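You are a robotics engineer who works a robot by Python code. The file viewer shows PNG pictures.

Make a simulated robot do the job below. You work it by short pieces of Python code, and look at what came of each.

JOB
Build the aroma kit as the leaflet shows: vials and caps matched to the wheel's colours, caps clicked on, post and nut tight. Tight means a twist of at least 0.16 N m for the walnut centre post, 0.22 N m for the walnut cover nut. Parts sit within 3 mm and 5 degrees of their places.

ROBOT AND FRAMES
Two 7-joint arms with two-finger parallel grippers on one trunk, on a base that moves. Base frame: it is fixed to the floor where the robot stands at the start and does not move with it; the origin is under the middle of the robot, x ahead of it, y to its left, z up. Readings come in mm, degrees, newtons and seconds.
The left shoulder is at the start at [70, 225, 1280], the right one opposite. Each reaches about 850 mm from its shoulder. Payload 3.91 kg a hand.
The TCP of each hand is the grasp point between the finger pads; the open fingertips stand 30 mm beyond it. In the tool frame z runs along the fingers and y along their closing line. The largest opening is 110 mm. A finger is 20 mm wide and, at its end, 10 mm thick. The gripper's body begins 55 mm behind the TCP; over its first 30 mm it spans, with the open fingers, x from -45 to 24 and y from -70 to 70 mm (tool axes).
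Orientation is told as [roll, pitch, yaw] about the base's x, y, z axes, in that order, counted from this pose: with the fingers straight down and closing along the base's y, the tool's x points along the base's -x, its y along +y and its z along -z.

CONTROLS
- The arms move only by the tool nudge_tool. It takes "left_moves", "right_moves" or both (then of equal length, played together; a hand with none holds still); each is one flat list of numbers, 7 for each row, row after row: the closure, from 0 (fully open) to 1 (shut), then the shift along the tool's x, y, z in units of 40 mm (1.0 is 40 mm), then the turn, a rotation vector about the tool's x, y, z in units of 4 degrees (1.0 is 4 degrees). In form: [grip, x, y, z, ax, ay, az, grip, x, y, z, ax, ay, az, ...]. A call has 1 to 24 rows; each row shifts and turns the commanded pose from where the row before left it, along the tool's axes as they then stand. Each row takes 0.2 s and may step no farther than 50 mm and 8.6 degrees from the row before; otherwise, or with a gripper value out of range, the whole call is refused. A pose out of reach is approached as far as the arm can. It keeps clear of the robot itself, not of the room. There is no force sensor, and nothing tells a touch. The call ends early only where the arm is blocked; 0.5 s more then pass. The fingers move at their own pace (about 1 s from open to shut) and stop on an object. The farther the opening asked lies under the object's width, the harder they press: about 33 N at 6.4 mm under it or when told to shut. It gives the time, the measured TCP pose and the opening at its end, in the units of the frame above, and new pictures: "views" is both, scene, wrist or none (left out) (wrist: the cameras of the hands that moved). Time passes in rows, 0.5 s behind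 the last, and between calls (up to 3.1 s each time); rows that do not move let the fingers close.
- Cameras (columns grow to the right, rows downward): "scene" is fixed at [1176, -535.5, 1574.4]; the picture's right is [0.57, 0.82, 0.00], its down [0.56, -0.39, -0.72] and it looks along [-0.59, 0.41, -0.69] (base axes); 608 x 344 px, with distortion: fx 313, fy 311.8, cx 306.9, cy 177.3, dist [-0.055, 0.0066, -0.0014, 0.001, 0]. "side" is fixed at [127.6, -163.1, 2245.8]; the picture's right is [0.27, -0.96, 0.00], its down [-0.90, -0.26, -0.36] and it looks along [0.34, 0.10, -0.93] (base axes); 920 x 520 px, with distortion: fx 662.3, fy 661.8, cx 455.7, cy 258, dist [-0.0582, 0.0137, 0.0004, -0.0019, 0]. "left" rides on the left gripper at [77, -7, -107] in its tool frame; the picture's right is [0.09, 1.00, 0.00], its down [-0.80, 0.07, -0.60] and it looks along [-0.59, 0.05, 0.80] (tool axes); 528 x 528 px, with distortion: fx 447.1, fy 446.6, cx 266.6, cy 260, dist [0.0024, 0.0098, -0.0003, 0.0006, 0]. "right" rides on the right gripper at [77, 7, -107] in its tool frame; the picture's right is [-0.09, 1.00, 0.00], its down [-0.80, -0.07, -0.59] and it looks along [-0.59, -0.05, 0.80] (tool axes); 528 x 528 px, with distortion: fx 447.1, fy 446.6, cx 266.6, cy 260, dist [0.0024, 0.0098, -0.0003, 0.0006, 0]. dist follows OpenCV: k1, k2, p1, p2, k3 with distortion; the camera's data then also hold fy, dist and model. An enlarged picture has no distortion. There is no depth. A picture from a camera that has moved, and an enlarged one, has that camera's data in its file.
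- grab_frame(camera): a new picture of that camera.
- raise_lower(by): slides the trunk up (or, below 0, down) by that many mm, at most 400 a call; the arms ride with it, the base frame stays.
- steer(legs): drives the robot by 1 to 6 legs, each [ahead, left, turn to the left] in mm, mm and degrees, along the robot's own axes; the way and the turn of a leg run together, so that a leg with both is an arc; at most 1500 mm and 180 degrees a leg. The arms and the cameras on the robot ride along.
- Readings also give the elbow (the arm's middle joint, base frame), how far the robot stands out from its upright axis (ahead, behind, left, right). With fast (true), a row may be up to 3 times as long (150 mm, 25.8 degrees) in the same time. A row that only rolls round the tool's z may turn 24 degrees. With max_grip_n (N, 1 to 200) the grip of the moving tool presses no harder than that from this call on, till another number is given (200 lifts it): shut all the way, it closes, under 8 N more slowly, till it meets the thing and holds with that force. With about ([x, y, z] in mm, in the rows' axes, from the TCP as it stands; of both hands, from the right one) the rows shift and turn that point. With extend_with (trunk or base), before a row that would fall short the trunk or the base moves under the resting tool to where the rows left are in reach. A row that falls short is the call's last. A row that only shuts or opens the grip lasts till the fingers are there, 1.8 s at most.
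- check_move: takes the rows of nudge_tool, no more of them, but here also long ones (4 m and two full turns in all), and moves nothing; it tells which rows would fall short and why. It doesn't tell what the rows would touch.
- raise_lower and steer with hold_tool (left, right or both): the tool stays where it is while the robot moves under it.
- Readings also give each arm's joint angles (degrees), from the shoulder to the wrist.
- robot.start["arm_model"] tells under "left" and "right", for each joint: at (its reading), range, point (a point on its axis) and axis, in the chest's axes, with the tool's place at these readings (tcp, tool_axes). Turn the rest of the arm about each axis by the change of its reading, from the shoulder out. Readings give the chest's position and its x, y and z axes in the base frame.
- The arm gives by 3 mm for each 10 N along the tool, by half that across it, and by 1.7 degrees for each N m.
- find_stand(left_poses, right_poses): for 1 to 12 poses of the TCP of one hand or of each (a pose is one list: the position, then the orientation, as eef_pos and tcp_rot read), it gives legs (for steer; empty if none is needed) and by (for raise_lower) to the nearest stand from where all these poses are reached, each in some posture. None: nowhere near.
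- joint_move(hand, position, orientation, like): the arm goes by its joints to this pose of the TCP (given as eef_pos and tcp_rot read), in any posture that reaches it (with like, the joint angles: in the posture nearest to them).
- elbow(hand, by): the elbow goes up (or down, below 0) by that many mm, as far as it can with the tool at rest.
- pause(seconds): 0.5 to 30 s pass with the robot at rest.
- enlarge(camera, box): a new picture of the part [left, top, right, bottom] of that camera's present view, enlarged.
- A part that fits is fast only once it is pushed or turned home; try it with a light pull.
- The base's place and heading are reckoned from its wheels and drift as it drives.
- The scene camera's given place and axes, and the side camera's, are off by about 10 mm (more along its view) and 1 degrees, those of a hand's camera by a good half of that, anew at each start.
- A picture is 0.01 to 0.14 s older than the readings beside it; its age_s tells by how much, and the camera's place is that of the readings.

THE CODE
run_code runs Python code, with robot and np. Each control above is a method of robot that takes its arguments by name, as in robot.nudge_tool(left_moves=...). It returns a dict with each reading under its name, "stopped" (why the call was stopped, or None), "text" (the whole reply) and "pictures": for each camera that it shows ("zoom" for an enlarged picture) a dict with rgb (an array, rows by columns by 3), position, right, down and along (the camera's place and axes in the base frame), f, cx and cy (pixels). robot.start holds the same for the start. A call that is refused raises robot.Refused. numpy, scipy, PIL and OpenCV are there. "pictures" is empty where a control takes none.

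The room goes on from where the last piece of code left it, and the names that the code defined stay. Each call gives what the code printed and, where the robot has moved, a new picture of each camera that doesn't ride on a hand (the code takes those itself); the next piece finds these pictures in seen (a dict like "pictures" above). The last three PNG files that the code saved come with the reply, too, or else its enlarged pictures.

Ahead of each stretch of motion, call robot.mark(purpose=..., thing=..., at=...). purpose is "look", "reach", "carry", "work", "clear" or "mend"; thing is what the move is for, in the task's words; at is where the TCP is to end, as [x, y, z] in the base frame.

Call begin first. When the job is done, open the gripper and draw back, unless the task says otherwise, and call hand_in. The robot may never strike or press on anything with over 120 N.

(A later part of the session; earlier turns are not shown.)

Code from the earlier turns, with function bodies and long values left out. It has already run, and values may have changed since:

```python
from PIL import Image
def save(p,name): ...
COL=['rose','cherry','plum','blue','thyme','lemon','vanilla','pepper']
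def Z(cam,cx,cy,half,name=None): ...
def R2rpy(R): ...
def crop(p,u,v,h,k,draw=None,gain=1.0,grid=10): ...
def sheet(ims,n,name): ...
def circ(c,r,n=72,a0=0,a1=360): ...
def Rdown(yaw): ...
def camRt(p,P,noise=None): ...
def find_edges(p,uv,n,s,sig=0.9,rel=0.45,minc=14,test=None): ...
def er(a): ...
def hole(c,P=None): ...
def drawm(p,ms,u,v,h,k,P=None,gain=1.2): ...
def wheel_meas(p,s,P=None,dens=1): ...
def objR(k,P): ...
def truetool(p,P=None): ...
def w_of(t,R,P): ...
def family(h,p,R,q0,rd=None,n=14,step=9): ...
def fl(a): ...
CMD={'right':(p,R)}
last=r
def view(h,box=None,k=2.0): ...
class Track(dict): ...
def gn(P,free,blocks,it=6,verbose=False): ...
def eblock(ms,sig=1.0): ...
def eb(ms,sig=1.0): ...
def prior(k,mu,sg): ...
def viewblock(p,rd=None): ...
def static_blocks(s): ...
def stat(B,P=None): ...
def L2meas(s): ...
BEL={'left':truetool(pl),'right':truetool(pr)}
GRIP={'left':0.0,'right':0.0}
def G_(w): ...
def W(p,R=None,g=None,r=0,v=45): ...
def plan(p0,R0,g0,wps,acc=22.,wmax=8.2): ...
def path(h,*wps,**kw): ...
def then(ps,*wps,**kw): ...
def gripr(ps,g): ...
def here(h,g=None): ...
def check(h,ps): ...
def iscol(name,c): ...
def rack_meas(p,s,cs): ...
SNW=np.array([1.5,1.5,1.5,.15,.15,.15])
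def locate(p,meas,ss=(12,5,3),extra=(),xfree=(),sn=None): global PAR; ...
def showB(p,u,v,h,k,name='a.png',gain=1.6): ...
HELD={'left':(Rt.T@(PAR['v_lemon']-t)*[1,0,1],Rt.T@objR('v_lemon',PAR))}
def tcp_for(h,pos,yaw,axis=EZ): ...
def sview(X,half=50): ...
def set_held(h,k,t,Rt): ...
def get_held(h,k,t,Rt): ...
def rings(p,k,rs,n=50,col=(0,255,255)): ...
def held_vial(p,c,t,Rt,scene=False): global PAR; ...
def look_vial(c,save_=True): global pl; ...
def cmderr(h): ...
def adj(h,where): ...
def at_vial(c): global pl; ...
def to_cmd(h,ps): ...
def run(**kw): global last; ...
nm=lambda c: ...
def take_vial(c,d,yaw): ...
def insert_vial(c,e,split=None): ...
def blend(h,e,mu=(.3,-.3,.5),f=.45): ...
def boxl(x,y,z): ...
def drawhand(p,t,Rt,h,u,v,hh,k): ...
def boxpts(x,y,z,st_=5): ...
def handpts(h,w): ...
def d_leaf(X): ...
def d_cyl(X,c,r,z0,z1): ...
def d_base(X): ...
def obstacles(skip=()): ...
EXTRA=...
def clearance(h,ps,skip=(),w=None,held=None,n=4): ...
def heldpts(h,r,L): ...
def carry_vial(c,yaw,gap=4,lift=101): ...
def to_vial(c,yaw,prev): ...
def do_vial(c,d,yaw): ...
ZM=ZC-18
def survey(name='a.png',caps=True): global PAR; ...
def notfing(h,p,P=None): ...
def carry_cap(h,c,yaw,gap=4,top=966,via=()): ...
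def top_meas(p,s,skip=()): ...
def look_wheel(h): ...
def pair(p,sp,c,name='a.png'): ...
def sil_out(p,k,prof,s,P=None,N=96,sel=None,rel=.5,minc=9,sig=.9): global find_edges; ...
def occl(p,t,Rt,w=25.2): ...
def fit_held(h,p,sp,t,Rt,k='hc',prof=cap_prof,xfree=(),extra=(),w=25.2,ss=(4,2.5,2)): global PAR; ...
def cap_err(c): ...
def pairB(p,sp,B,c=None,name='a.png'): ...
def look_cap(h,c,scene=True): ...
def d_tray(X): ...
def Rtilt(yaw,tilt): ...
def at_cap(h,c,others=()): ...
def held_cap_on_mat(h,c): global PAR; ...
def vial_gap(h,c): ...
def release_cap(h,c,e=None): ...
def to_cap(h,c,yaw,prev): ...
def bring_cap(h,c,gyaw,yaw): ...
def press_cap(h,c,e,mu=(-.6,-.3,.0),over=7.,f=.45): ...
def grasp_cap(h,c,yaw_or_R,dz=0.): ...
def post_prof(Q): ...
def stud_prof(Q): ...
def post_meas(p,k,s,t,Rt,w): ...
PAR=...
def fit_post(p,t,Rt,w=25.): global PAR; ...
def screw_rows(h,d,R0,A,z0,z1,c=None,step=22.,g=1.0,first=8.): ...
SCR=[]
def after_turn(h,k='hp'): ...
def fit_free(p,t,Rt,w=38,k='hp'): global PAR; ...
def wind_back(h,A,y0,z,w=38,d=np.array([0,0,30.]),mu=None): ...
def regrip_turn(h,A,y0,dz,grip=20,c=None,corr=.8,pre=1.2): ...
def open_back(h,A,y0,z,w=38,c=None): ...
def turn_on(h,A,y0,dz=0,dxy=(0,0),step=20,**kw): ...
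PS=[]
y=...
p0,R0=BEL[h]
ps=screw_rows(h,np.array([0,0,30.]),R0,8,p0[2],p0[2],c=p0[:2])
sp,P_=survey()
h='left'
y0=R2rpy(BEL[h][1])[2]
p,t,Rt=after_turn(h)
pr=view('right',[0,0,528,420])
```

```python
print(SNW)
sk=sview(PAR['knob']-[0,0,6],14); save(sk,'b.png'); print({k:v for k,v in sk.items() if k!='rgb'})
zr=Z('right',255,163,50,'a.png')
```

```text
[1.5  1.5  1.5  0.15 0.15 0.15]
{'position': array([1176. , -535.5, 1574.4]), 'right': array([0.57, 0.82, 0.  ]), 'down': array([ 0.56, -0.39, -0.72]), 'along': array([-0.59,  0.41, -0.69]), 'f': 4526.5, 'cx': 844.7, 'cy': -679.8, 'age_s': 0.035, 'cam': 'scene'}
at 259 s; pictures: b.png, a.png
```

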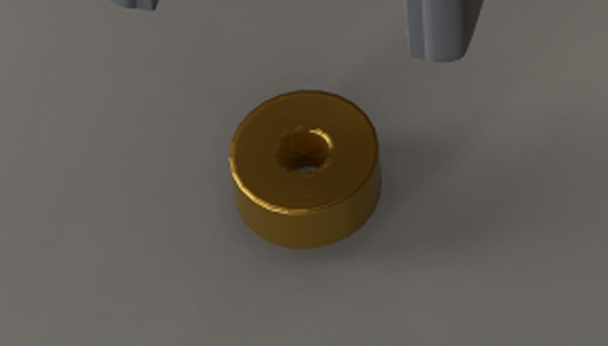

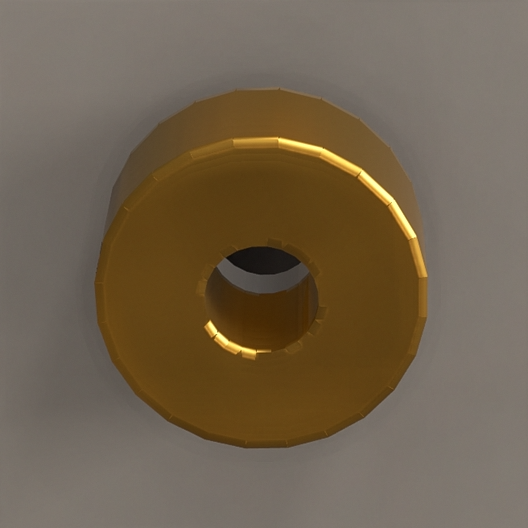

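```python
def knob_prof(Q):
    R,H,b=Q['kdim'][:3]; return np.array([[R-b,0],[R,-b],[R,-H]])
def disc_prof(Q):
    H=Q['kdim'][1]; R,T=Q['ddim']; return np.array([[R,-H],[R,-H-T]])
PAR['kn']=np.array([708.,-310.6,847.5]); PAR['tkn']=np.zeros(2); PAR['kdim']=np.array([14.,12.,.7]); PAR['ddim']=np.array([80.,4.])
sk2=sview(PAR['knob']-[0,0,10],45)
t,Rt=truetool(pr); nk='n_'+pr['id']
def disc_meas(p,s,t=None,Rt=None,w=46,k='kn'):
    sel=occl(p,t,Rt,w) if t is not None else None
    return sil_out(p,k,disc_prof,s,N=120,sel=sel,rel=.6,minc=3,sig=1.2)
for s_ in (14,7,4,3):
    B=eb(sil_out(pr,'kn',knob_prof,s_,rel=.7))+eb(sil_out(sk,'kn',knob_prof,s_*1.3,rel=.7,sig=1.5),2.)+eb(disc_meas(pr,s_,t,Rt))+eb(disc_meas(sk2,min(s_,6),t,Rt),1.3)
    PAR,SD=gn(PAR,['kn','kdim','ddim',nk],B+[prior(nk,np.zeros(6),SNW),prior('kdim',[14,12,.7],[1,2,.1]),prior('ddim',[80,4],[2,1]),lambda Q:np.array([Q['kn'][2]-Q['kdim'][1]-Q['ddim'][1]-ZM])/.15],8)
stat(B)
for k in['kn','kdim','ddim',nk]: print(k,PAR[k],SD[k])
t,Rt=truetool(pr); print(t,R2rpy(Rt),Rt.T@(PAR['kn']-t))
ms=[m for b in B for m in b.ms]
sheet([drawm(pr,ms,510,330,400,1.2,gain=1.3),drawm(sk2,ms,304,200,220,2.1,gain=1.3)],2,'a.png')
```

```text
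n 96 med 0.13 inl 0.98;  n 96 med 0.36 inl 0.95;  n 69 med 0.2 inl 0.96;  n 88 med 0.29 inl 0.76;
kn [ 707.53 -310.6   847.93] [0.24 0.12 0.4 ]
kdim [13.88 12.59  0.7 ] [0.04 0.22 0.1 ]
ddim [79.87  3.98] [0.12 0.39]
n_R97 [-0.68  0.45 -0.12  0.05  0.16  0.  ] [0.37 0.32 0.29 0.08 0.07 0.15]
[ 707.48 -309.22  924.57] [ -0.    -0.29 134.83] [ 1.41  0.94 76.64]
at 259 s; pictures: a.png
```

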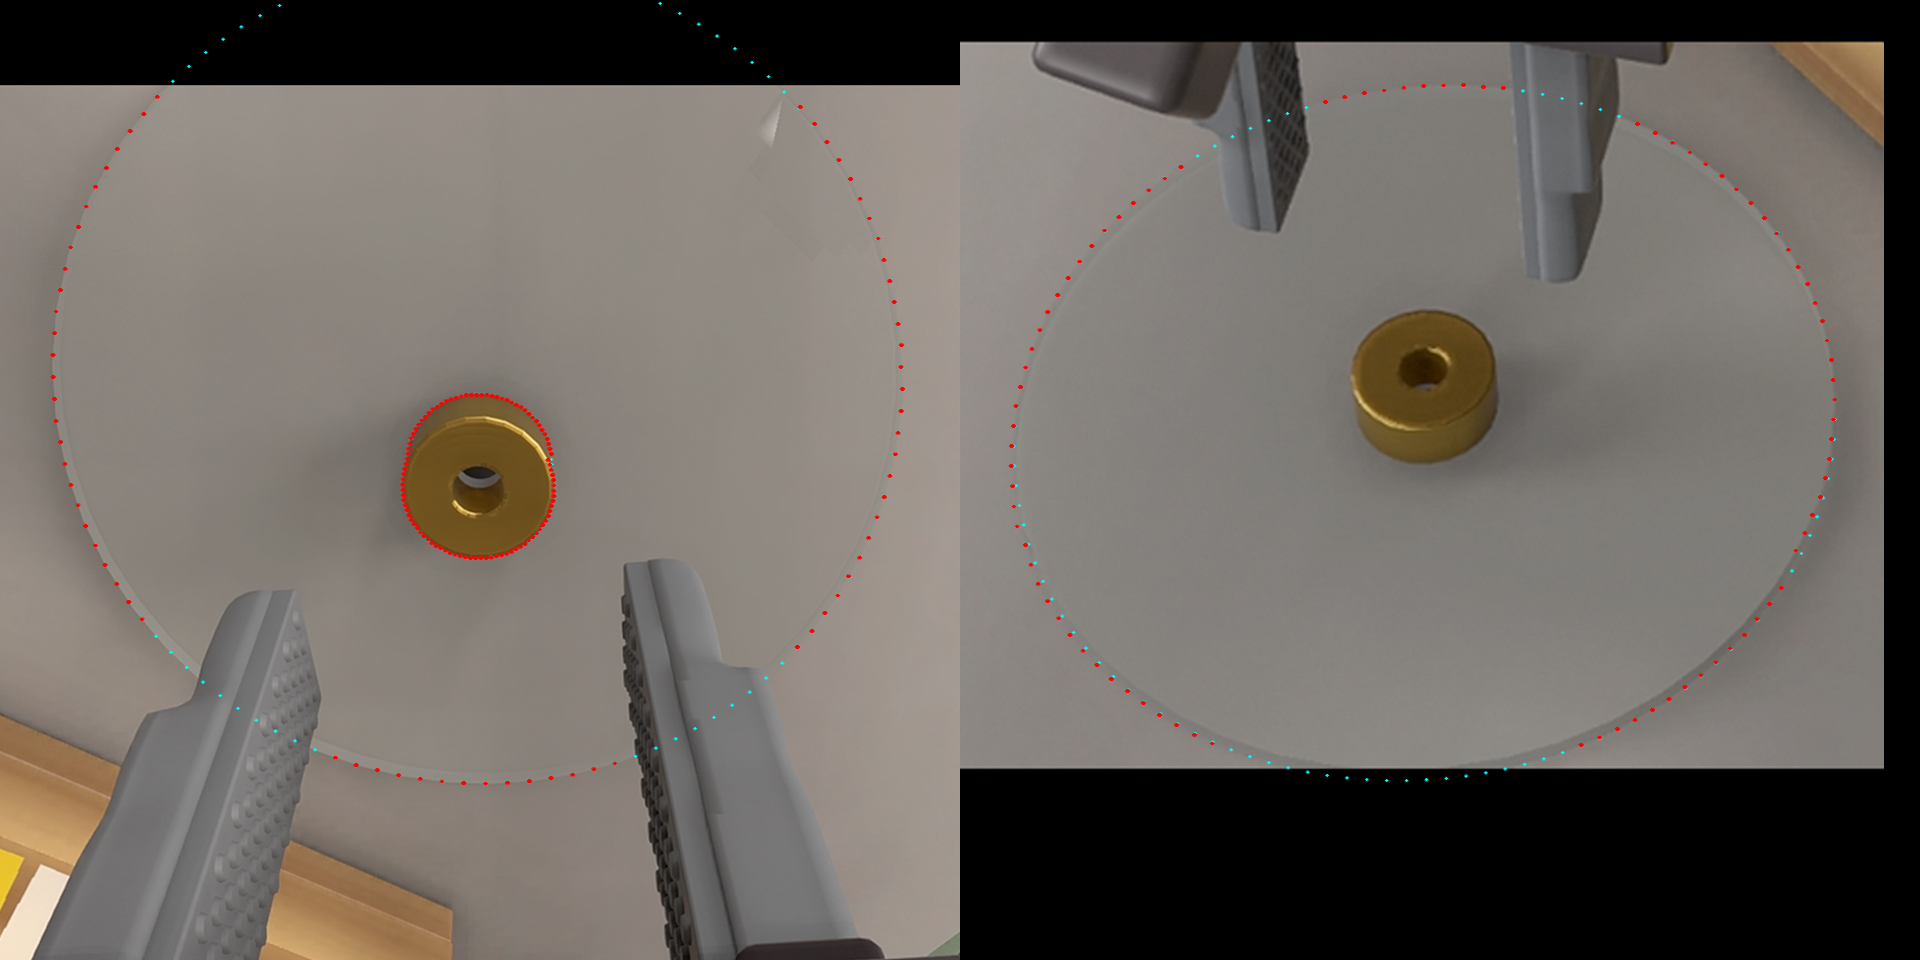

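```python
BEL['right']=(t,Rt); print(cmderr('right'))
PAR['hp'][:2]=PAR['wheel'][:2]; PAR['hp'][2]=919.9
hub=PAR['wheel'][:3].copy()
EXTRA['post']=lambda X:np.minimum(d_cyl(X,hub,13.5,865,920),d_cyl(X,hub,4,919,947.3))
pl0=BEL['left'][0]
psl=path('left',W([pl0[0],pl0[1],1012],None,r=25,v=35),W([600,130,1030],110.,g=G_(60)))
T=np.r_[PAR['kn'][:2],869.5]
psr=path('right',W(T+[0,0,25],135.,r=10,v=25),W(T,135.,v=12))
print(len(psl),len(psr))
clearance('left',psl); clearance('right',psr,skip=('cover',)); check('left',psl); check('right',psr)
# right hand starts later so that both end together
psr=here('right')*(len(psl)-len(psr))+psr
robot.mark(purpose='reach',thing='clear cover by its brass knob (left hand draws back from the post)',at=[float(x) for x in T])
run(left=psl,right=psr)
pr=view('right',[0,0,528,420]); t,Rt=truetool(pr)
t,Rt=locate(pr,lambda s:eb(sil_out(pr,'kn',knob_prof,s,rel=.7,sel=occl(pr,t,Rt,46)))+eb(disc_meas(pr,s,t,Rt)),ss=(16,8,4,3))
BEL['right']=(t,Rt); print('knob in tool',Rt.T@(PAR['kn']-t),'cmderr',cmderr('right'))
Image.fromarray(drawm(pr,[m for b in pr['B'] for m in b.ms],527,420,420,1.1)).save('a.png')
sp,P_=survey(); save(sp,'b.png')
```

```text
[-1.17 -0.17 -1.45]
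10 5
  clear: [(('fing', 'post'), (5.3, [719.0, -95.0, 932.0])), (('fing', 'pv_plum'), (12.6, [719.0, -95.0, 932.0])), (('fing', 'pv_pepper'), (12.8, [719.0, -95.0, 932.0])), (('fing', 'pv_blue'), (12.9, [719.0, -95.0, 932.0]))]
  clear: [(('fing', 'mat'), (8.2, [708.0, -311.0, 870.0])), (('fing', 'base'), (80.2, [708.0, -311.0, 870.0])), (('body', 'base'), (82.0, [708.0, -311.0, 870.0])), (('body', 'pv_vanilla'), (89.0, [708.0, -311.0, 870.0]))]
left t 261.7 rows 10 read [ 600.9  131.5 1027.6] -aim [ 0.9  1.5 -2.4] [ 0.  -0.1 -0.6] w 59.5 q [  88   50 -118  128  -67  -19  -96] chest z 1418.6
right t 261.7 rows 10 read [ 709.7 -311.4  868.2] -aim [ 2.2 -0.8 -1.3] [-0.2 -0.4  0.3] w 45.9 q [  59   57 -110   99  -46  -23    1] chest z 1418.6
R98 cam-tool [ 708.93 -311.47  868.17] [ -0.11   0.25 135.2 ] | read-cam [0.82 0.02 0.03] [-0.11 -0.1   0.13] | cam-cmd [ 0.23 -1.04 -2.78] [ 0.14  0.07 -0.02] w 45.9
  n 96 med 0.2 inl 0.98;  n 65 med 0.21 inl 0.95;
R98 n [ 0.03 -0.56 -0.5   0.05  0.13 -0.  ] sd [0.24 0.22 0.12 0.07 0.06 0.15] 
  tool [ 708.71 -311.93  867.85] [ -0.05   0.12 135.2 ]  -bel [ 1.18 -1.33 -1.65] [-0.05 -0.12  0.2 ]
knob in tool [-1.81 -0.09 19.91] cmderr [ 0.01 -1.5  -3.1 ]
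wheel shift [ 0.31 -0.06  0.   -0.04]
  n 387 med 0.17 inl 0.92;
at 262 s; pictures: scene, side, a.png, b.png
```

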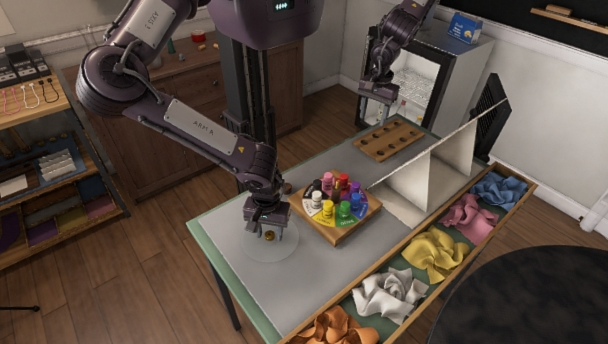

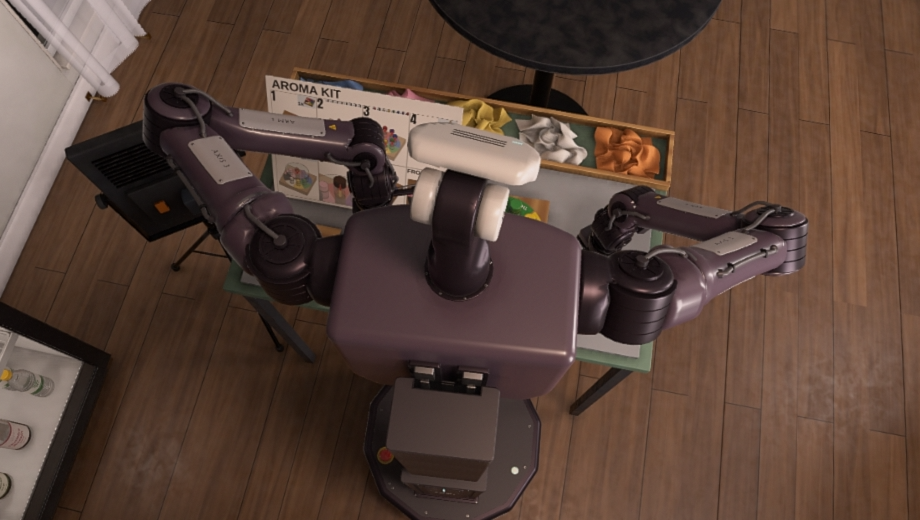

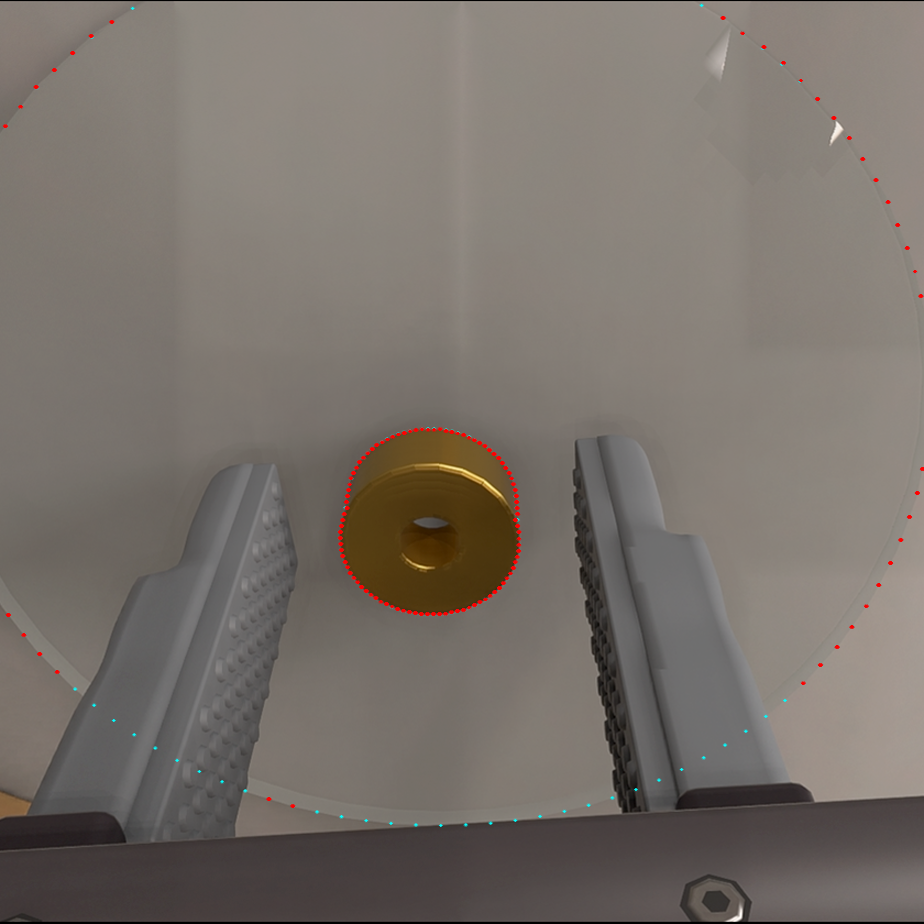

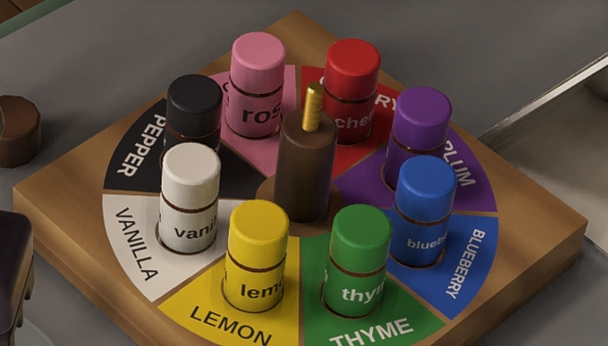

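```python
h='right'
T=np.r_[PAR['kn'][:2],867.2]; aim=T+.45*(cmderr(h)-np.array([-.8,-.4,-1]))
HELD[h]=(np.array([0,0,867.2-PAR['kn'][2]]),Rdown(135).T)
hp=HELD[h][0]+np.concatenate([circ([0,0,-z],r,48) for z in (12.6,16.6) for r in(10,30,50,65,80)])@HELD[h][1].T
YC=165.
Th=np.r_[hub[:2],956.+16.6+19.3]
ps=[(aim,Rdown(135),GRIP[h]),(aim,Rdown(135),1.0)]
ps=then(ps,W([aim[0],aim[1],1006],135.,r=70,v=35),W([Th[0],Th[1],1006],YC,r=12,v=40),W(Th,YC,v=15))
print(len(ps)); clearance(h,ps[3:],skip=('cover','mat'),held=hp,n=6); check(h,ps)
for p_,R_,g_ in ps: print(p_.round(0),end=' ')
robot.mark(purpose='reach',thing='grip the clear cover by its knob',at=[float(x) for x in T])
run(right=ps[:2],max_grip_n=25)
pr=view('right',[0,0,528,420]); t,Rt=truetool(pr)
t,Rt=locate(pr,lambda s:eb(sil_out(pr,'kn',knob_prof,s,rel=.7,sel=occl(pr,t,Rt,27)))+eb(disc_meas(pr,s,t,Rt,27)),ss=(12,6,4,3))
print('knob in tool',Rt.T@(PAR['kn']-t),'cmderr',t-w_of(*CMD[h],PAR)[0]); get_held(h,'kn',t,Rt)
Image.fromarray(drawm(pr,[m for b in pr['B'] for m in b.ms],527,420,420,1.1)).save('a.png')
```

```text
13
  clear: [(('held', 'post'), (10.6, [719.0, -96.0, 992.0])), (('fing', 'post'), (17.4, [719.0, -96.0, 992.0])), (('held', 'base'), (32.4, [708.0, -311.0, 908.0])), (('held', 'pv_blue'), (39.0, [719.0, -96.0, 992.0])), (('held', 'pv_cherry'), (39.0, [719.0, -96.0, 992.0])), (('held', 'pv_lemon'), (39.0, [719.0, -96.0, 992.0]))]
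[ 708. -311.  866.] [ 708. -311.  866.] [ 708. -311.  877.] [ 708. -311.  908.] [ 708. -311.  943.] [ 708. -303.  976.] [ 710. -276. 1000.] [ 712. -237. 1006.] [ 714. -197. 1006.] [ 716. -158. 1006.] [ 718. -119. 1006.] [ 719.  -98. 1001.] [719. -96. 992.] right t 263.2 rows 2 read [ 709.2 -309.7  865.8] -aim [ 1.3  1.4 -0.5] [-0.2 -0.1 -0.3] w 27.3 q [  59   56 -110   99  -46  -23    1] chest z 1418.6
R99 cam-tool [ 708.86 -309.97  867.43] [  0.08   0.11 134.77] | read-cam [ 0.3   0.22 -1.63] [-0.07 -0.05 -0.04] | cam-cmd [ 0.97 -0.37 -1.93] [ 0.05  0.18 -0.26] w 27.3
  n 66 med 0.2 inl 0.94;  n 68 med 0.28 inl 0.88;
R99 n [-1.17 -0.93 -0.85  0.09  0.04  0.03] sd [0.24 0.22 0.12 0.07 0.06 0.15] 
  tool [ 707.57 -310.75  866.72] [  0.05   0.02 134.79]  -bel [-0.32  0.35  0.46] [-0.05  0.02 -0.21]
knob in tool [-0.14 -0.09 18.79] cmderr [-0.31 -1.15 -2.64]
at 263 s; pictures: scene, side, a.png
```

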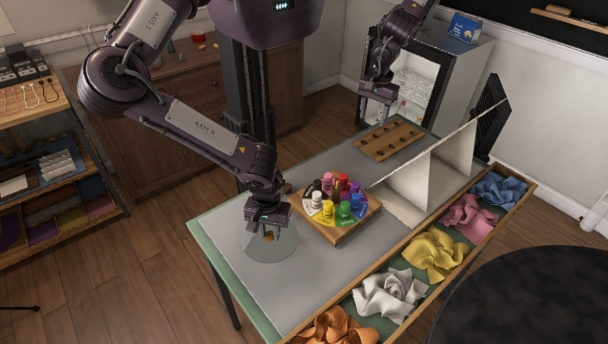

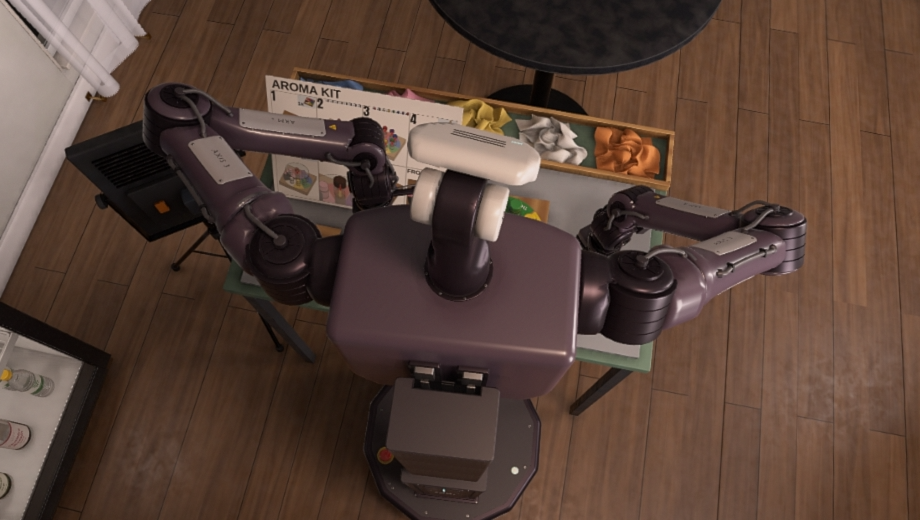

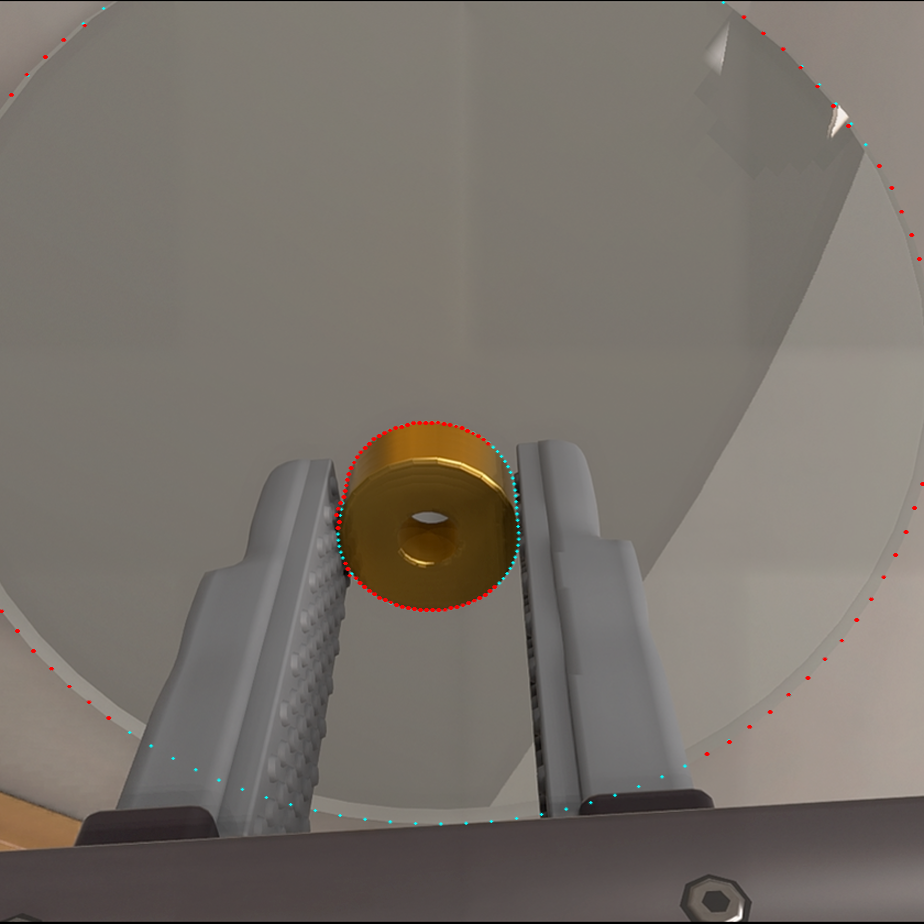

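```python
h='right'; BEL[h]=(t,Rt)
Th,Rh=tcp_for(h,np.r_[hub[:2],956.+16.6],YC)
Th=Th+(cmderr(h)-np.array([-.8,-.4,-1]))
ps=path(h,W([t[0],t[1],1006],135.,r=70,v=35),W([Th[0],Th[1],1006],Rh,r=12,v=40),W(Th,Rh,v=15))
robot.mark(purpose='carry',thing='clear cover to above the post',at=[float(x) for x in Th])
check(h,ps); run(right=ps)
p,t,Rt=look_wheel(h)
sp=sview(hub+[0,0,70],50.5)
def fit_cover(p,t,Rt,sp=None):
    global PAR
    set_held('right','kn',t,Rt); mu,mt=PAR['kn'].copy(),PAR['tkn'].copy()
    for s_ in(5,3,2):
        B=eb(sil_out(p,'kn',knob_prof,s_,rel=.7,sel=occl(p,t,Rt,27)))+eb(disc_meas(p,s_,t,Rt,27))
        PAR,SD=gn(PAR,['kn','tkn'],B+[prior('kn',mu,[.5,.5,.4]),prior('tkn',mt,.6)])
    stat(B); get_held('right','kn',t,Rt)
    bot=PAR['kn']-objR('kn',PAR)[:,2]*16.57
    print('  in tool',HELD['right'][0],'sd',SD['kn'],'tilt',PAR['tkn'],SD['tkn'],'bottom',bot-[hub[0],hub[1],0]); return B
B=fit_cover(p,t,Rt)
Image.fromarray(drawm(p,[m for b in B for m in b.ms],527,420,520,1.)).save('a.png'); save(sp,'b.png')
```

```text
right t 266.5 rows 11 read [722.  -94.3 990.6] -aim [2.2 2.5 0.9] [-0.2 -0.1  0.1] w 27.3 q [  80   24 -110  102  -68  -14   12] chest z 1417.7
R100 cam-tool [722.65 -94.1  990.23] [  0.04   0.27 165.12] | read-cam [-0.67 -0.2   0.37] [-0.13  0.1   0.  ] | cam-cmd [ 2.56  1.53 -2.16] [ 0.08 -0.02 -0.11] w 27.3
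  n 31 med 0.15 inl 0.84;
R100 n [-1.5  -0.13 -0.04  0.01  0.06  0.07] sd [0.55 0.59 0.35 0.12 0.13 0.09] 
  tool [721.01 -94.29 990.27] [  0.04   0.21 165.19]  -bel [1.23 2.49 0.52] [-0.04 -0.18  0.19]
  cmderr [ 0.91  1.34 -2.12]
  n 58 med 0.16 inl 1.0;  n 65 med 0.24 inl 0.95;
  in tool [-0.14 -0.02 18.77] sd [0.04 0.04 0.04] tilt [-0.01 -0.22] [0.06 0.09] bottom [  1.82   1.66 954.93]
at 267 s; pictures: scene, side, a.png, b.png
```

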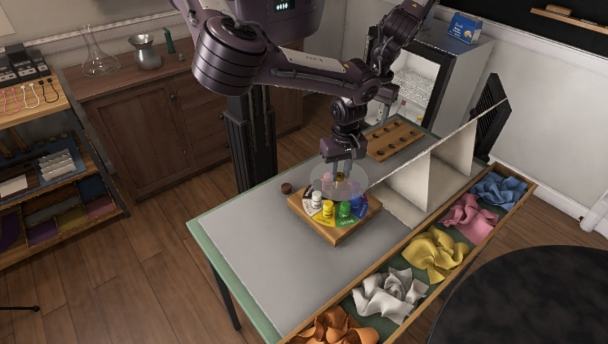

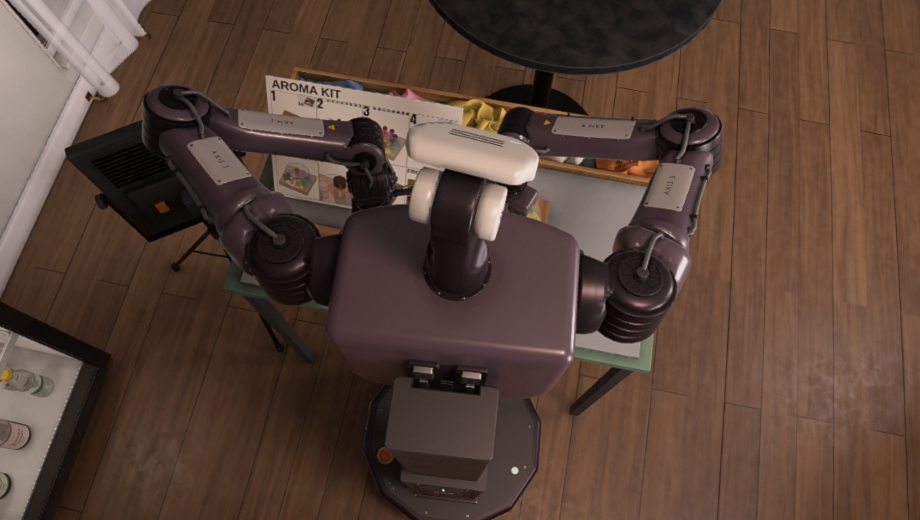

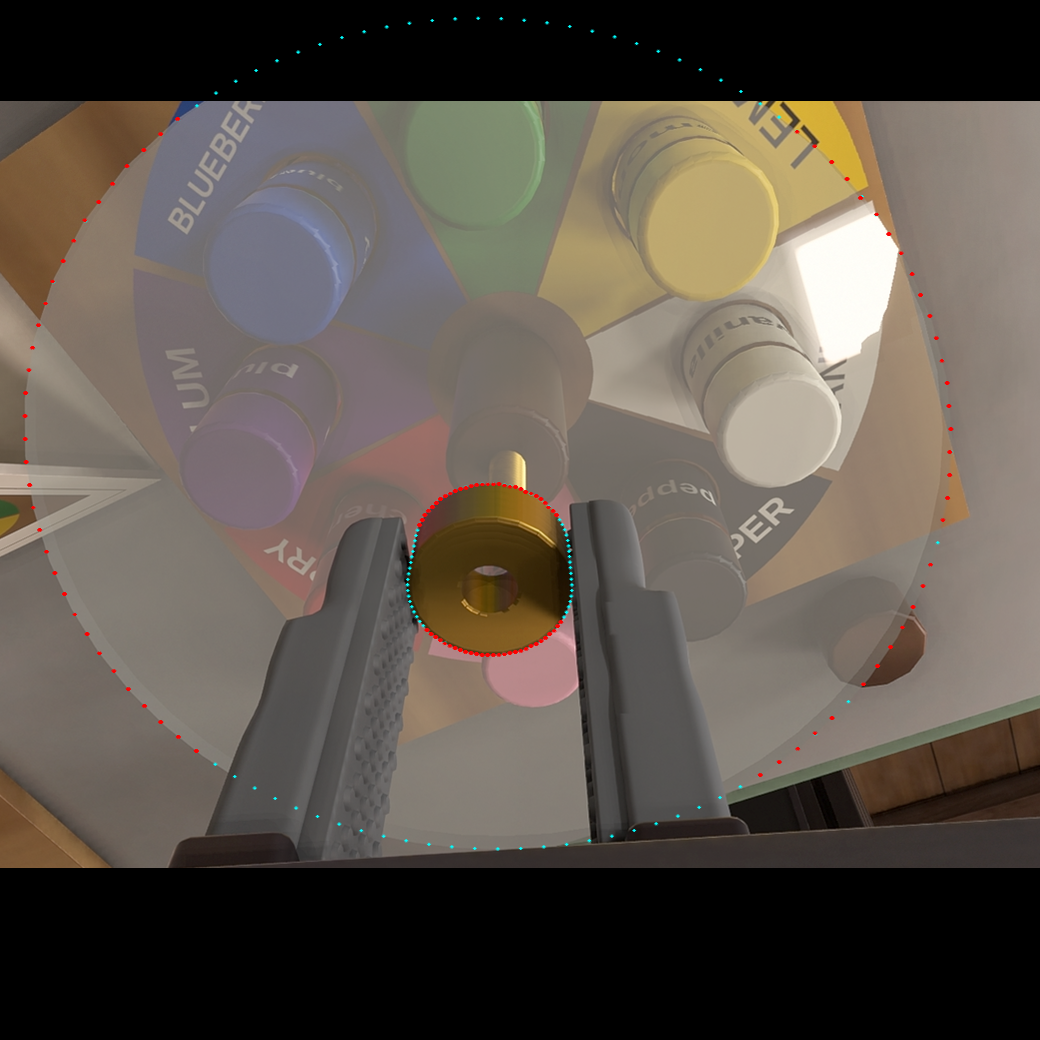

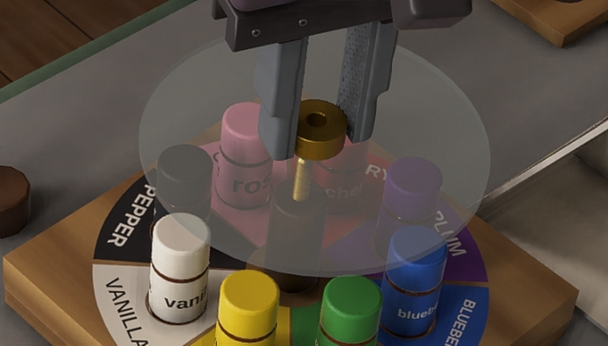

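```python
def wheel_meas2(p,s,t,Rt,w=27,dens=2):
    global find_edges
    fe=find_edges
    def fe2(p,uv,n,s,test=None,**kw): return fe(p,uv,n,s,rel=.6,minc=5,sig=1.0)
    find_edges=fe2
    try: ms=wheel_meas(p,s,dens=dens)
    finally: find_edges=fe
    o=camRt(p,PAR)[1]; oc=occl(p,t,Rt,w); out=[]
    cyl=[(hole(c)[:2],15.5,866.5,916) for c in COL]+[(PAR['wheel'][:2],14.5,866.5,920.5),(PAR['kn'][:2],15.5,PAR['kn'][2]-13,PAR['kn'][2]+1)]
    for m in ms:
        X=m['gen'](PAR)[m['ok']]; d=o-X; keep=oc(X,None,None)
        for c,r,z0,z1 in cyl:
            zz=np.linspace(z0,z1,30); Q=X[:,None,:2]+d[:,None,:2]*((zz[None]-X[:,2:3])/d[:,2:3])[...,None]
            keep&=~(np.linalg.norm(Q-c,axis=2)<r).any(1)
        idx=np.nonzero(m['ok'])[0]; ok=m['ok'].copy(); ok[idx[~keep]]=False
        if keep.sum(): out.append(dict(m,ok=ok,q=m['q'][keep],n=m['n'][keep]))
    return out
def look_thru(h,p=None,w=27,ss=(6,4,2.5),post=True):
    if p is None: p=view(h)
    def meas(s):
        t,Rt=truetool(p); return eb(wheel_meas2(p,s,t,Rt,w))
    t,Rt=locate(p,meas,ss=ss); BEL[h]=(t,Rt); print('  cmderr',cmderr(h)); return p,t,Rt
p,t,Rt=look_thru(h,p); B=fit_cover(p,t,Rt)
im=crop(p,527,385,400,1.3,[(np.tile(m['q'],(9,1)),(255,0,0)) for b in p['B'] for m in b.ms]+rings(p,'hp',[(0,13.39),(0,3.9),(10,3.9)]),gain=1.1,grid=0)
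Image.fromarray(im).save('a.png')
s2=sview(hub+[0,0,80],16)
Image.fromarray(crop(s2,304,172,170,2.5,rings(s2,'hp',[(0,13.39),(26.3,3.9)])+rings(s2,'kn',[(-.7,13.88),(-12.6,13.88),(0,4.7)],col=(255,0,0)),gain=1.5,grid=0)).save('b.png')
```

```text
n 164 med 0.16 inl 0.98;
R100 n [-1.08  0.   -0.27 -0.02  0.15  0.07] sd [0.33 0.29 0.16 0.06 0.08 0.03] 
  tool [721.24 -94.21 990.15] [  0.1    0.12 165.2 ]  -bel [ 0.24  0.07 -0.12] [-0.03  0.1   0.  ]
  cmderr [ 1.15  1.42 -2.24]
  n 58 med 0.16 inl 1.0;  n 65 med 0.24 inl 0.95;
  in tool [-0.14 -0.02 18.77] sd [0.04 0.04 0.04] tilt [-0.03 -0.12] [0.06 0.09] bottom [  2.     1.72 954.81]
at 267 s; pictures: a.png, b.png
```

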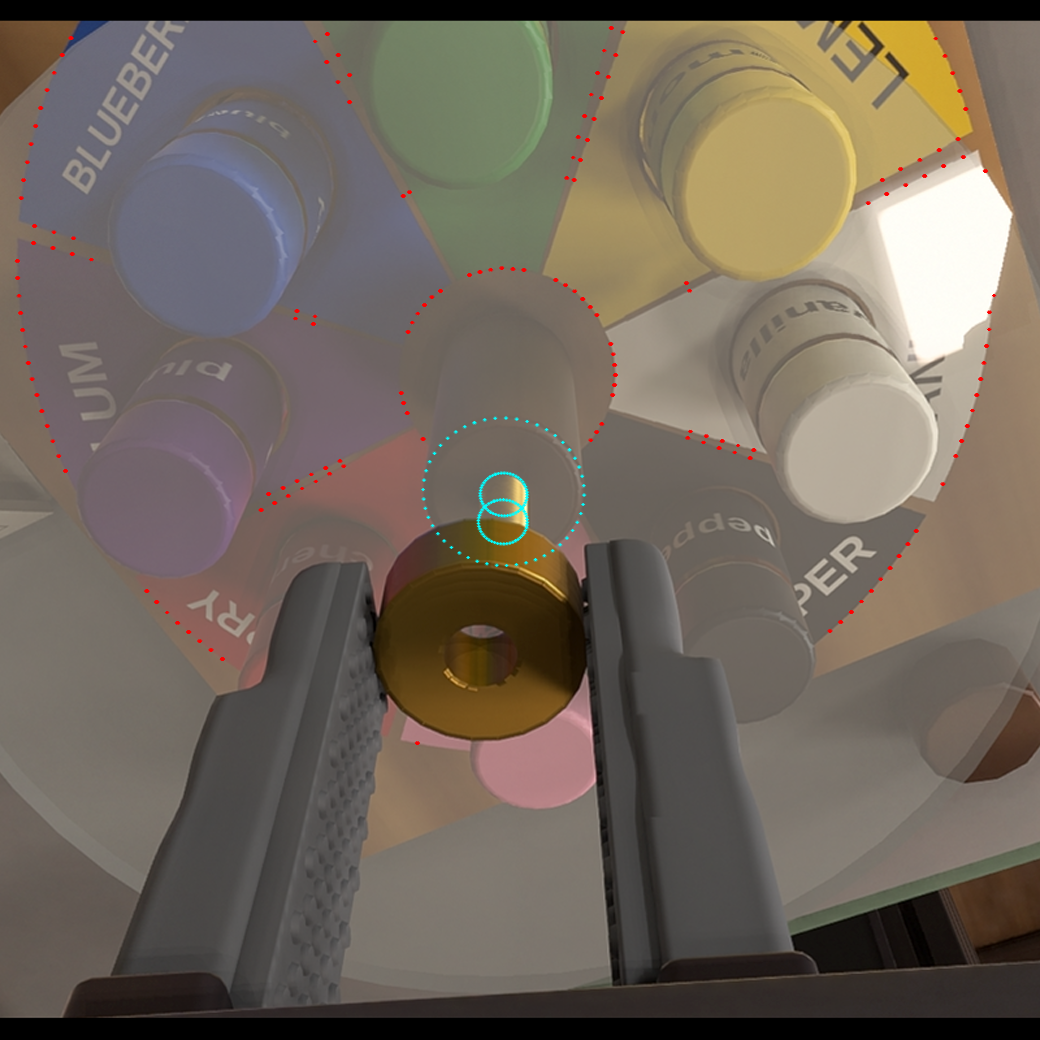

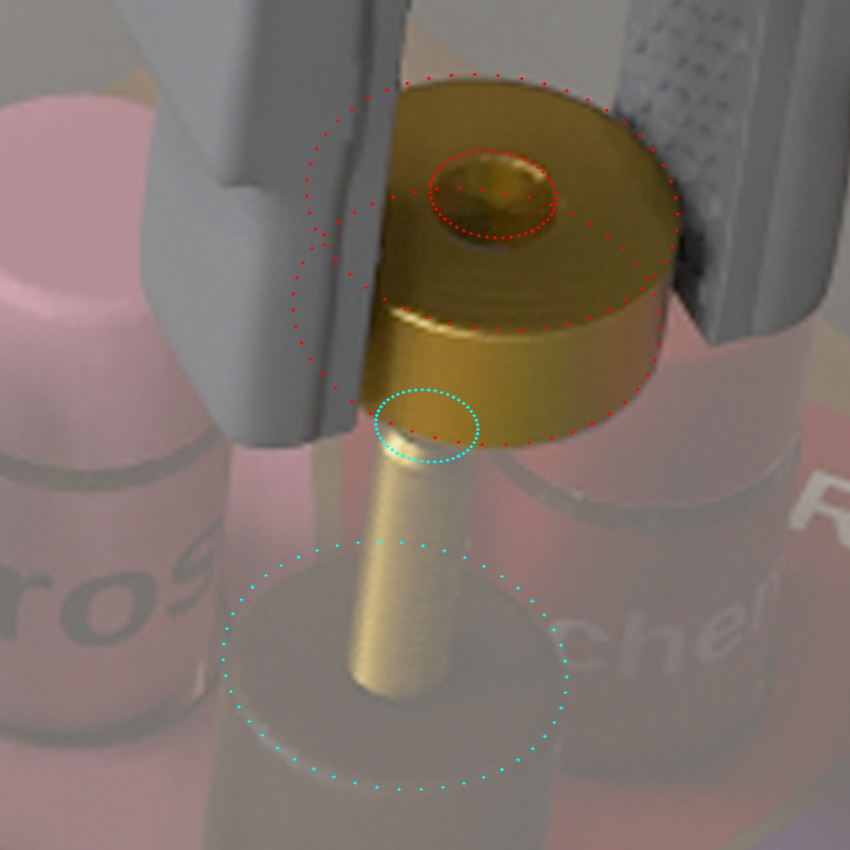

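```python
h='right'; hub=PAR['wheel'][:3]+[.1,-.03,0]
T,R=tcp_for(h,np.r_[hub[:2],948.6+16.57],YC)
aim=T+.45*(cmderr(h)-np.array([-.8,-.4,-1])); aim[2]=T[2]
robot.mark(purpose='carry',thing='clear cover onto the post stud',at=[float(x) for x in T])
ps=path(h,W(aim,R,v=5)); print(len(ps)); run(right=ps)
p,t,Rt=look_thru(h,ss=(12,7,4,2.5)); B=fit_cover(p,t,Rt)
s2=sview(hub+[0,0,80],16)
Image.fromarray(crop(s2,304,172,170,2.5,rings(s2,'hp',[(0,13.39),(26.3,3.9)])+rings(s2,'kn',[(-.7,13.88),(-12.6,13.88),(0,4.7)],col=(255,0,0)),gain=1.5,grid=0)).save('b.png')
```

```text
2
right t 267.4 rows 2 read [720.  -96.7 983.2] -aim [-0.3 -1.5 -0.7] [-0.2 -0.2  0.1] w 27.3 q [  79   24 -110  101  -68  -15   11] chest z 1417.7
R101 cam-tool [722.03 -97.56 983.54] [  0.05   0.03 165.1 ] | read-cam [-2.05  0.87 -0.34] [-0.19 -0.12  0.02] | cam-cmd [ 2.88 -0.98 -2.64] [0.11 0.09 0.07] w 27.3
  n 156 med 0.16 inl 0.99;
R101 n [-1.11  0.97 -0.09 -0.04  0.01  0.04] sd [0.32 0.28 0.15 0.06 0.08 0.03] 
  tool [720.88 -96.72 983.44] [  0.08   0.03 165.15]  -bel [ 0.58 -1.55 -0.5 ] [ 0.   -0.04  0.15]
  cmderr [ 1.74 -0.13 -2.74]
  n 58 med 0.2 inl 0.98;  n 63 med 0.28 inl 0.94;
  in tool [-0.13 -0.01 18.76] sd [0.04 0.04 0.04] tilt [ 0.02 -0.04] [0.07 0.09] bottom [  1.49  -0.75 948.11]
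at 267 s; pictures: scene, side, b.png
```

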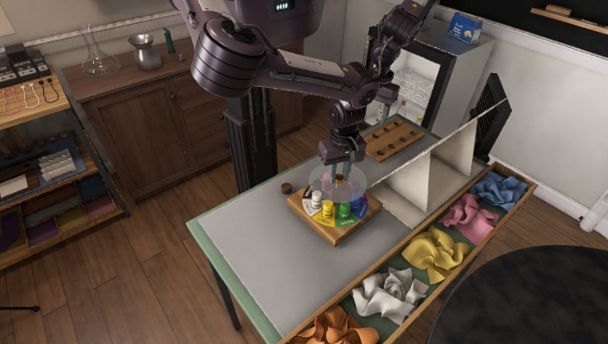

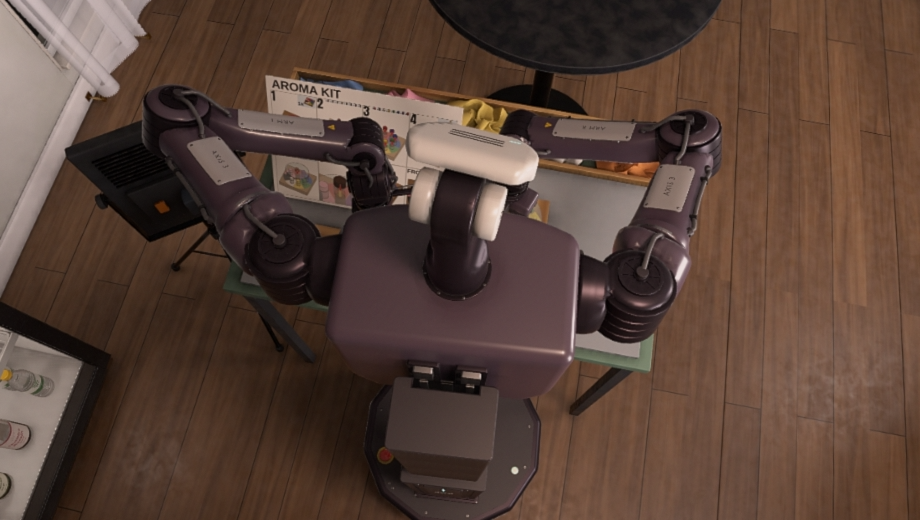

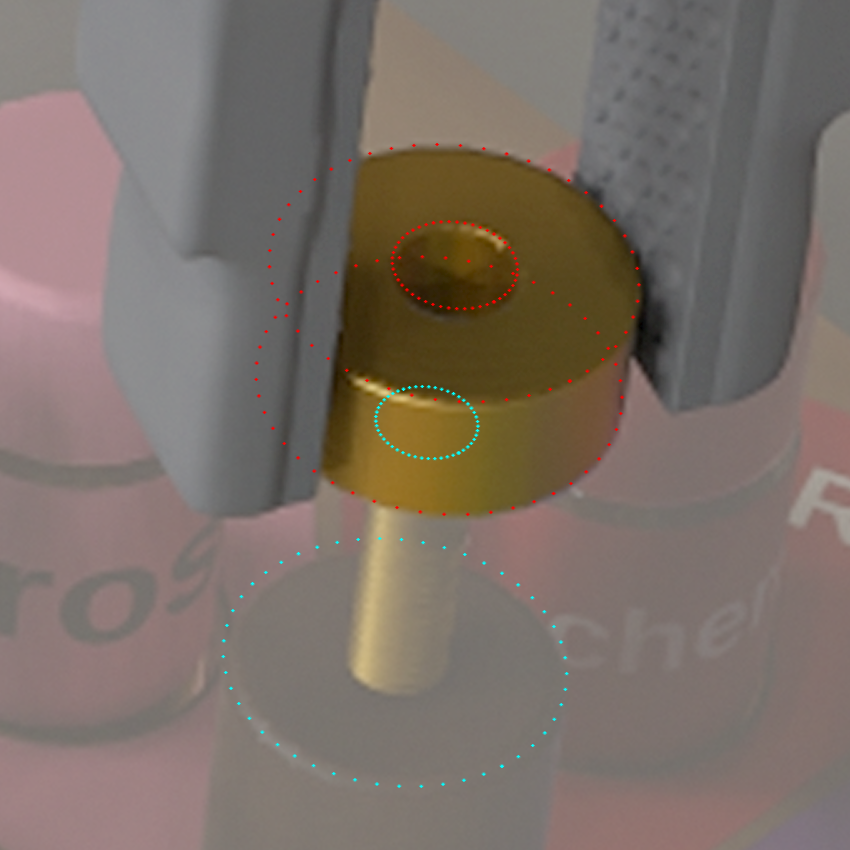

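```python
h='right'
T,R=tcp_for(h,np.r_[hub[:2],942.5+16.57],YC)
p0=BEL[h][0]; aim=T+np.array([.15,0,0])
ps=[(np.r_[aim[:2],p0[2]-.3],R,1.0),(np.r_[aim[:2],p0[2]-2.5],R,1.0),(aim,R,1.0)]
run(right=ps)
p,t,Rt=look_thru(h,ss=(12,7,4,2.5)); B=fit_cover(p,t,Rt)
s2=sview(hub+[0,0,80],16)
Image.fromarray(crop(s2,304,172,170,2.5,rings(s2,'hp',[(0,13.39),(26.3,3.9)])+rings(s2,'kn',[(-.7,13.88),(-12.6,13.88),(0,4.7)],col=(255,0,0)),gain=1.5,grid=0)).save('b.png')
```

```text
right t 268.4 rows 3 read [718.5 -96.  978. ] -aim [-1.1 -0.   0.2] [ 0.  -0.3 -0.3] w 27.3 q [  78   24 -110  101  -67  -16   12] chest z 1417.7
R102 cam-tool [718.89 -96.81 978.69] [ -0.02   0.23 164.71] | read-cam [-0.42  0.83 -0.69] [-0.04 -0.06  0.02] | cam-cmd [ 1.07 -0.99 -1.89] [ 0.14 -0.16 -0.18] w 27.3
  n 161 med 0.17 inl 0.99;
R102 n [-0.68  0.66 -0.06 -0.07  0.08 -0.04] sd [0.29 0.27 0.14 0.06 0.07 0.03] 
  tool [718.08 -96.23 978.69] [  0.06   0.16 164.67]  -bel [-1.49 -0.27  0.86] [ 0.   -0.17 -0.33]
  cmderr [ 0.25 -0.4  -1.88]
  n 58 med 0.16 inl 0.98;  n 67 med 0.22 inl 0.96;
  in tool [-0.12 -0.03 18.76] sd [0.04 0.04 0.04] tilt [-0.01 -0.1 ] [0.06 0.09] bottom [ -1.24  -0.24 943.36]
at 268 s; pictures: scene, side, b.png
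```

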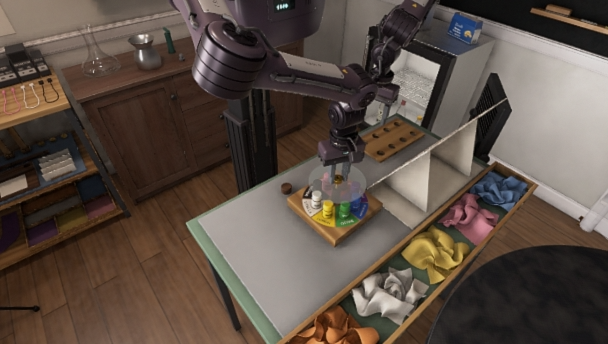

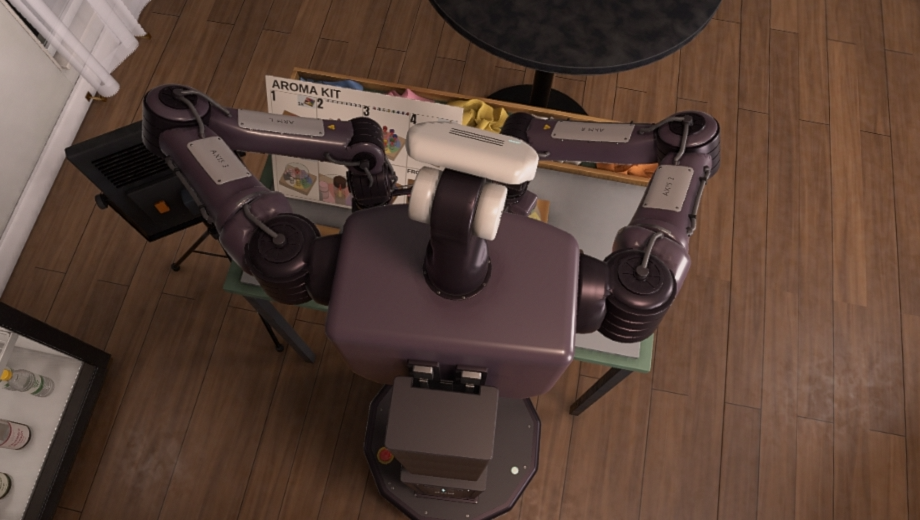

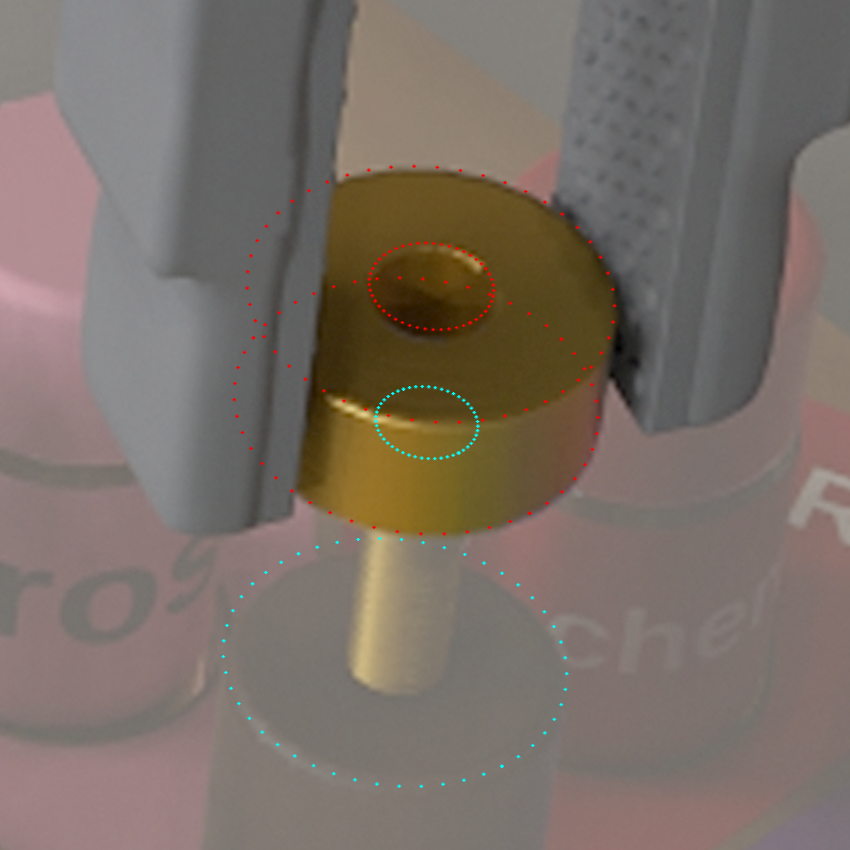

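```python
h='right'
T,R=tcp_for(h,np.r_[hub[:2],919.9+16.57-1.2],YC)
p0=BEL[h][0]; aim=T+np.array([-.1,0,0])
ps=path(h,W(np.r_[aim[:2],p0[2]-2],R,v=3,r=1),W(aim+[0,0,4],R,v=8,r=1),W(aim,R,v=4)); print(len(ps))
robot.mark(purpose='carry',thing='clear cover down onto the post',at=[float(x) for x in T])
run(right=ps)
p,t,Rt=look_thru(h,ss=(12,7,4,2.5)); B=fit_cover(p,t,Rt)
save(p,'a.png'); save(sview(hub+[0,0,50],50.5),'b.png')
```

```text
5
right t 269.5 rows 5 read [720.1 -97.1 956.4] -aim [ 0.8 -1.1  2.4] [-0.  -0.1  0.1] w 27.3 q [  76   23 -112   98  -64  -16    8] chest z 1417.7
R103 cam-tool [720.33 -97.13 954.68] [  0.14   0.15 165.22] | read-cam [-0.26  0.04  1.72] [ 0.03 -0.06 -0.09] | cam-cmd [ 1.31 -1.54 -1.23] [-0.   -0.13  0.  ] w 27.3
  n 133 med 0.17 inl 1.0;
R103 n [-0.98  0.22  0.58  0.01  0.07 -0.01] sd [0.28 0.23 0.13 0.06 0.08 0.03] 
  tool [719.23 -96.87 955.36] [  0.15   0.08 165.21]  -bel [-0.04 -0.88  1.33] [-0.07  0.01  0.21]
  cmderr [ 0.21 -1.28 -0.55]
  n 58 med 0.23 inl 0.98;  n 67 med 0.25 inl 0.94;
  in tool [-0.14 -0.03 18.74] sd [0.04 0.04 0.04] tilt [-0.1 -0.1] [0.07 0.09] bottom [ -0.14  -0.93 920.05]
at 270 s; pictures: scene, side, a.png, b.png
```

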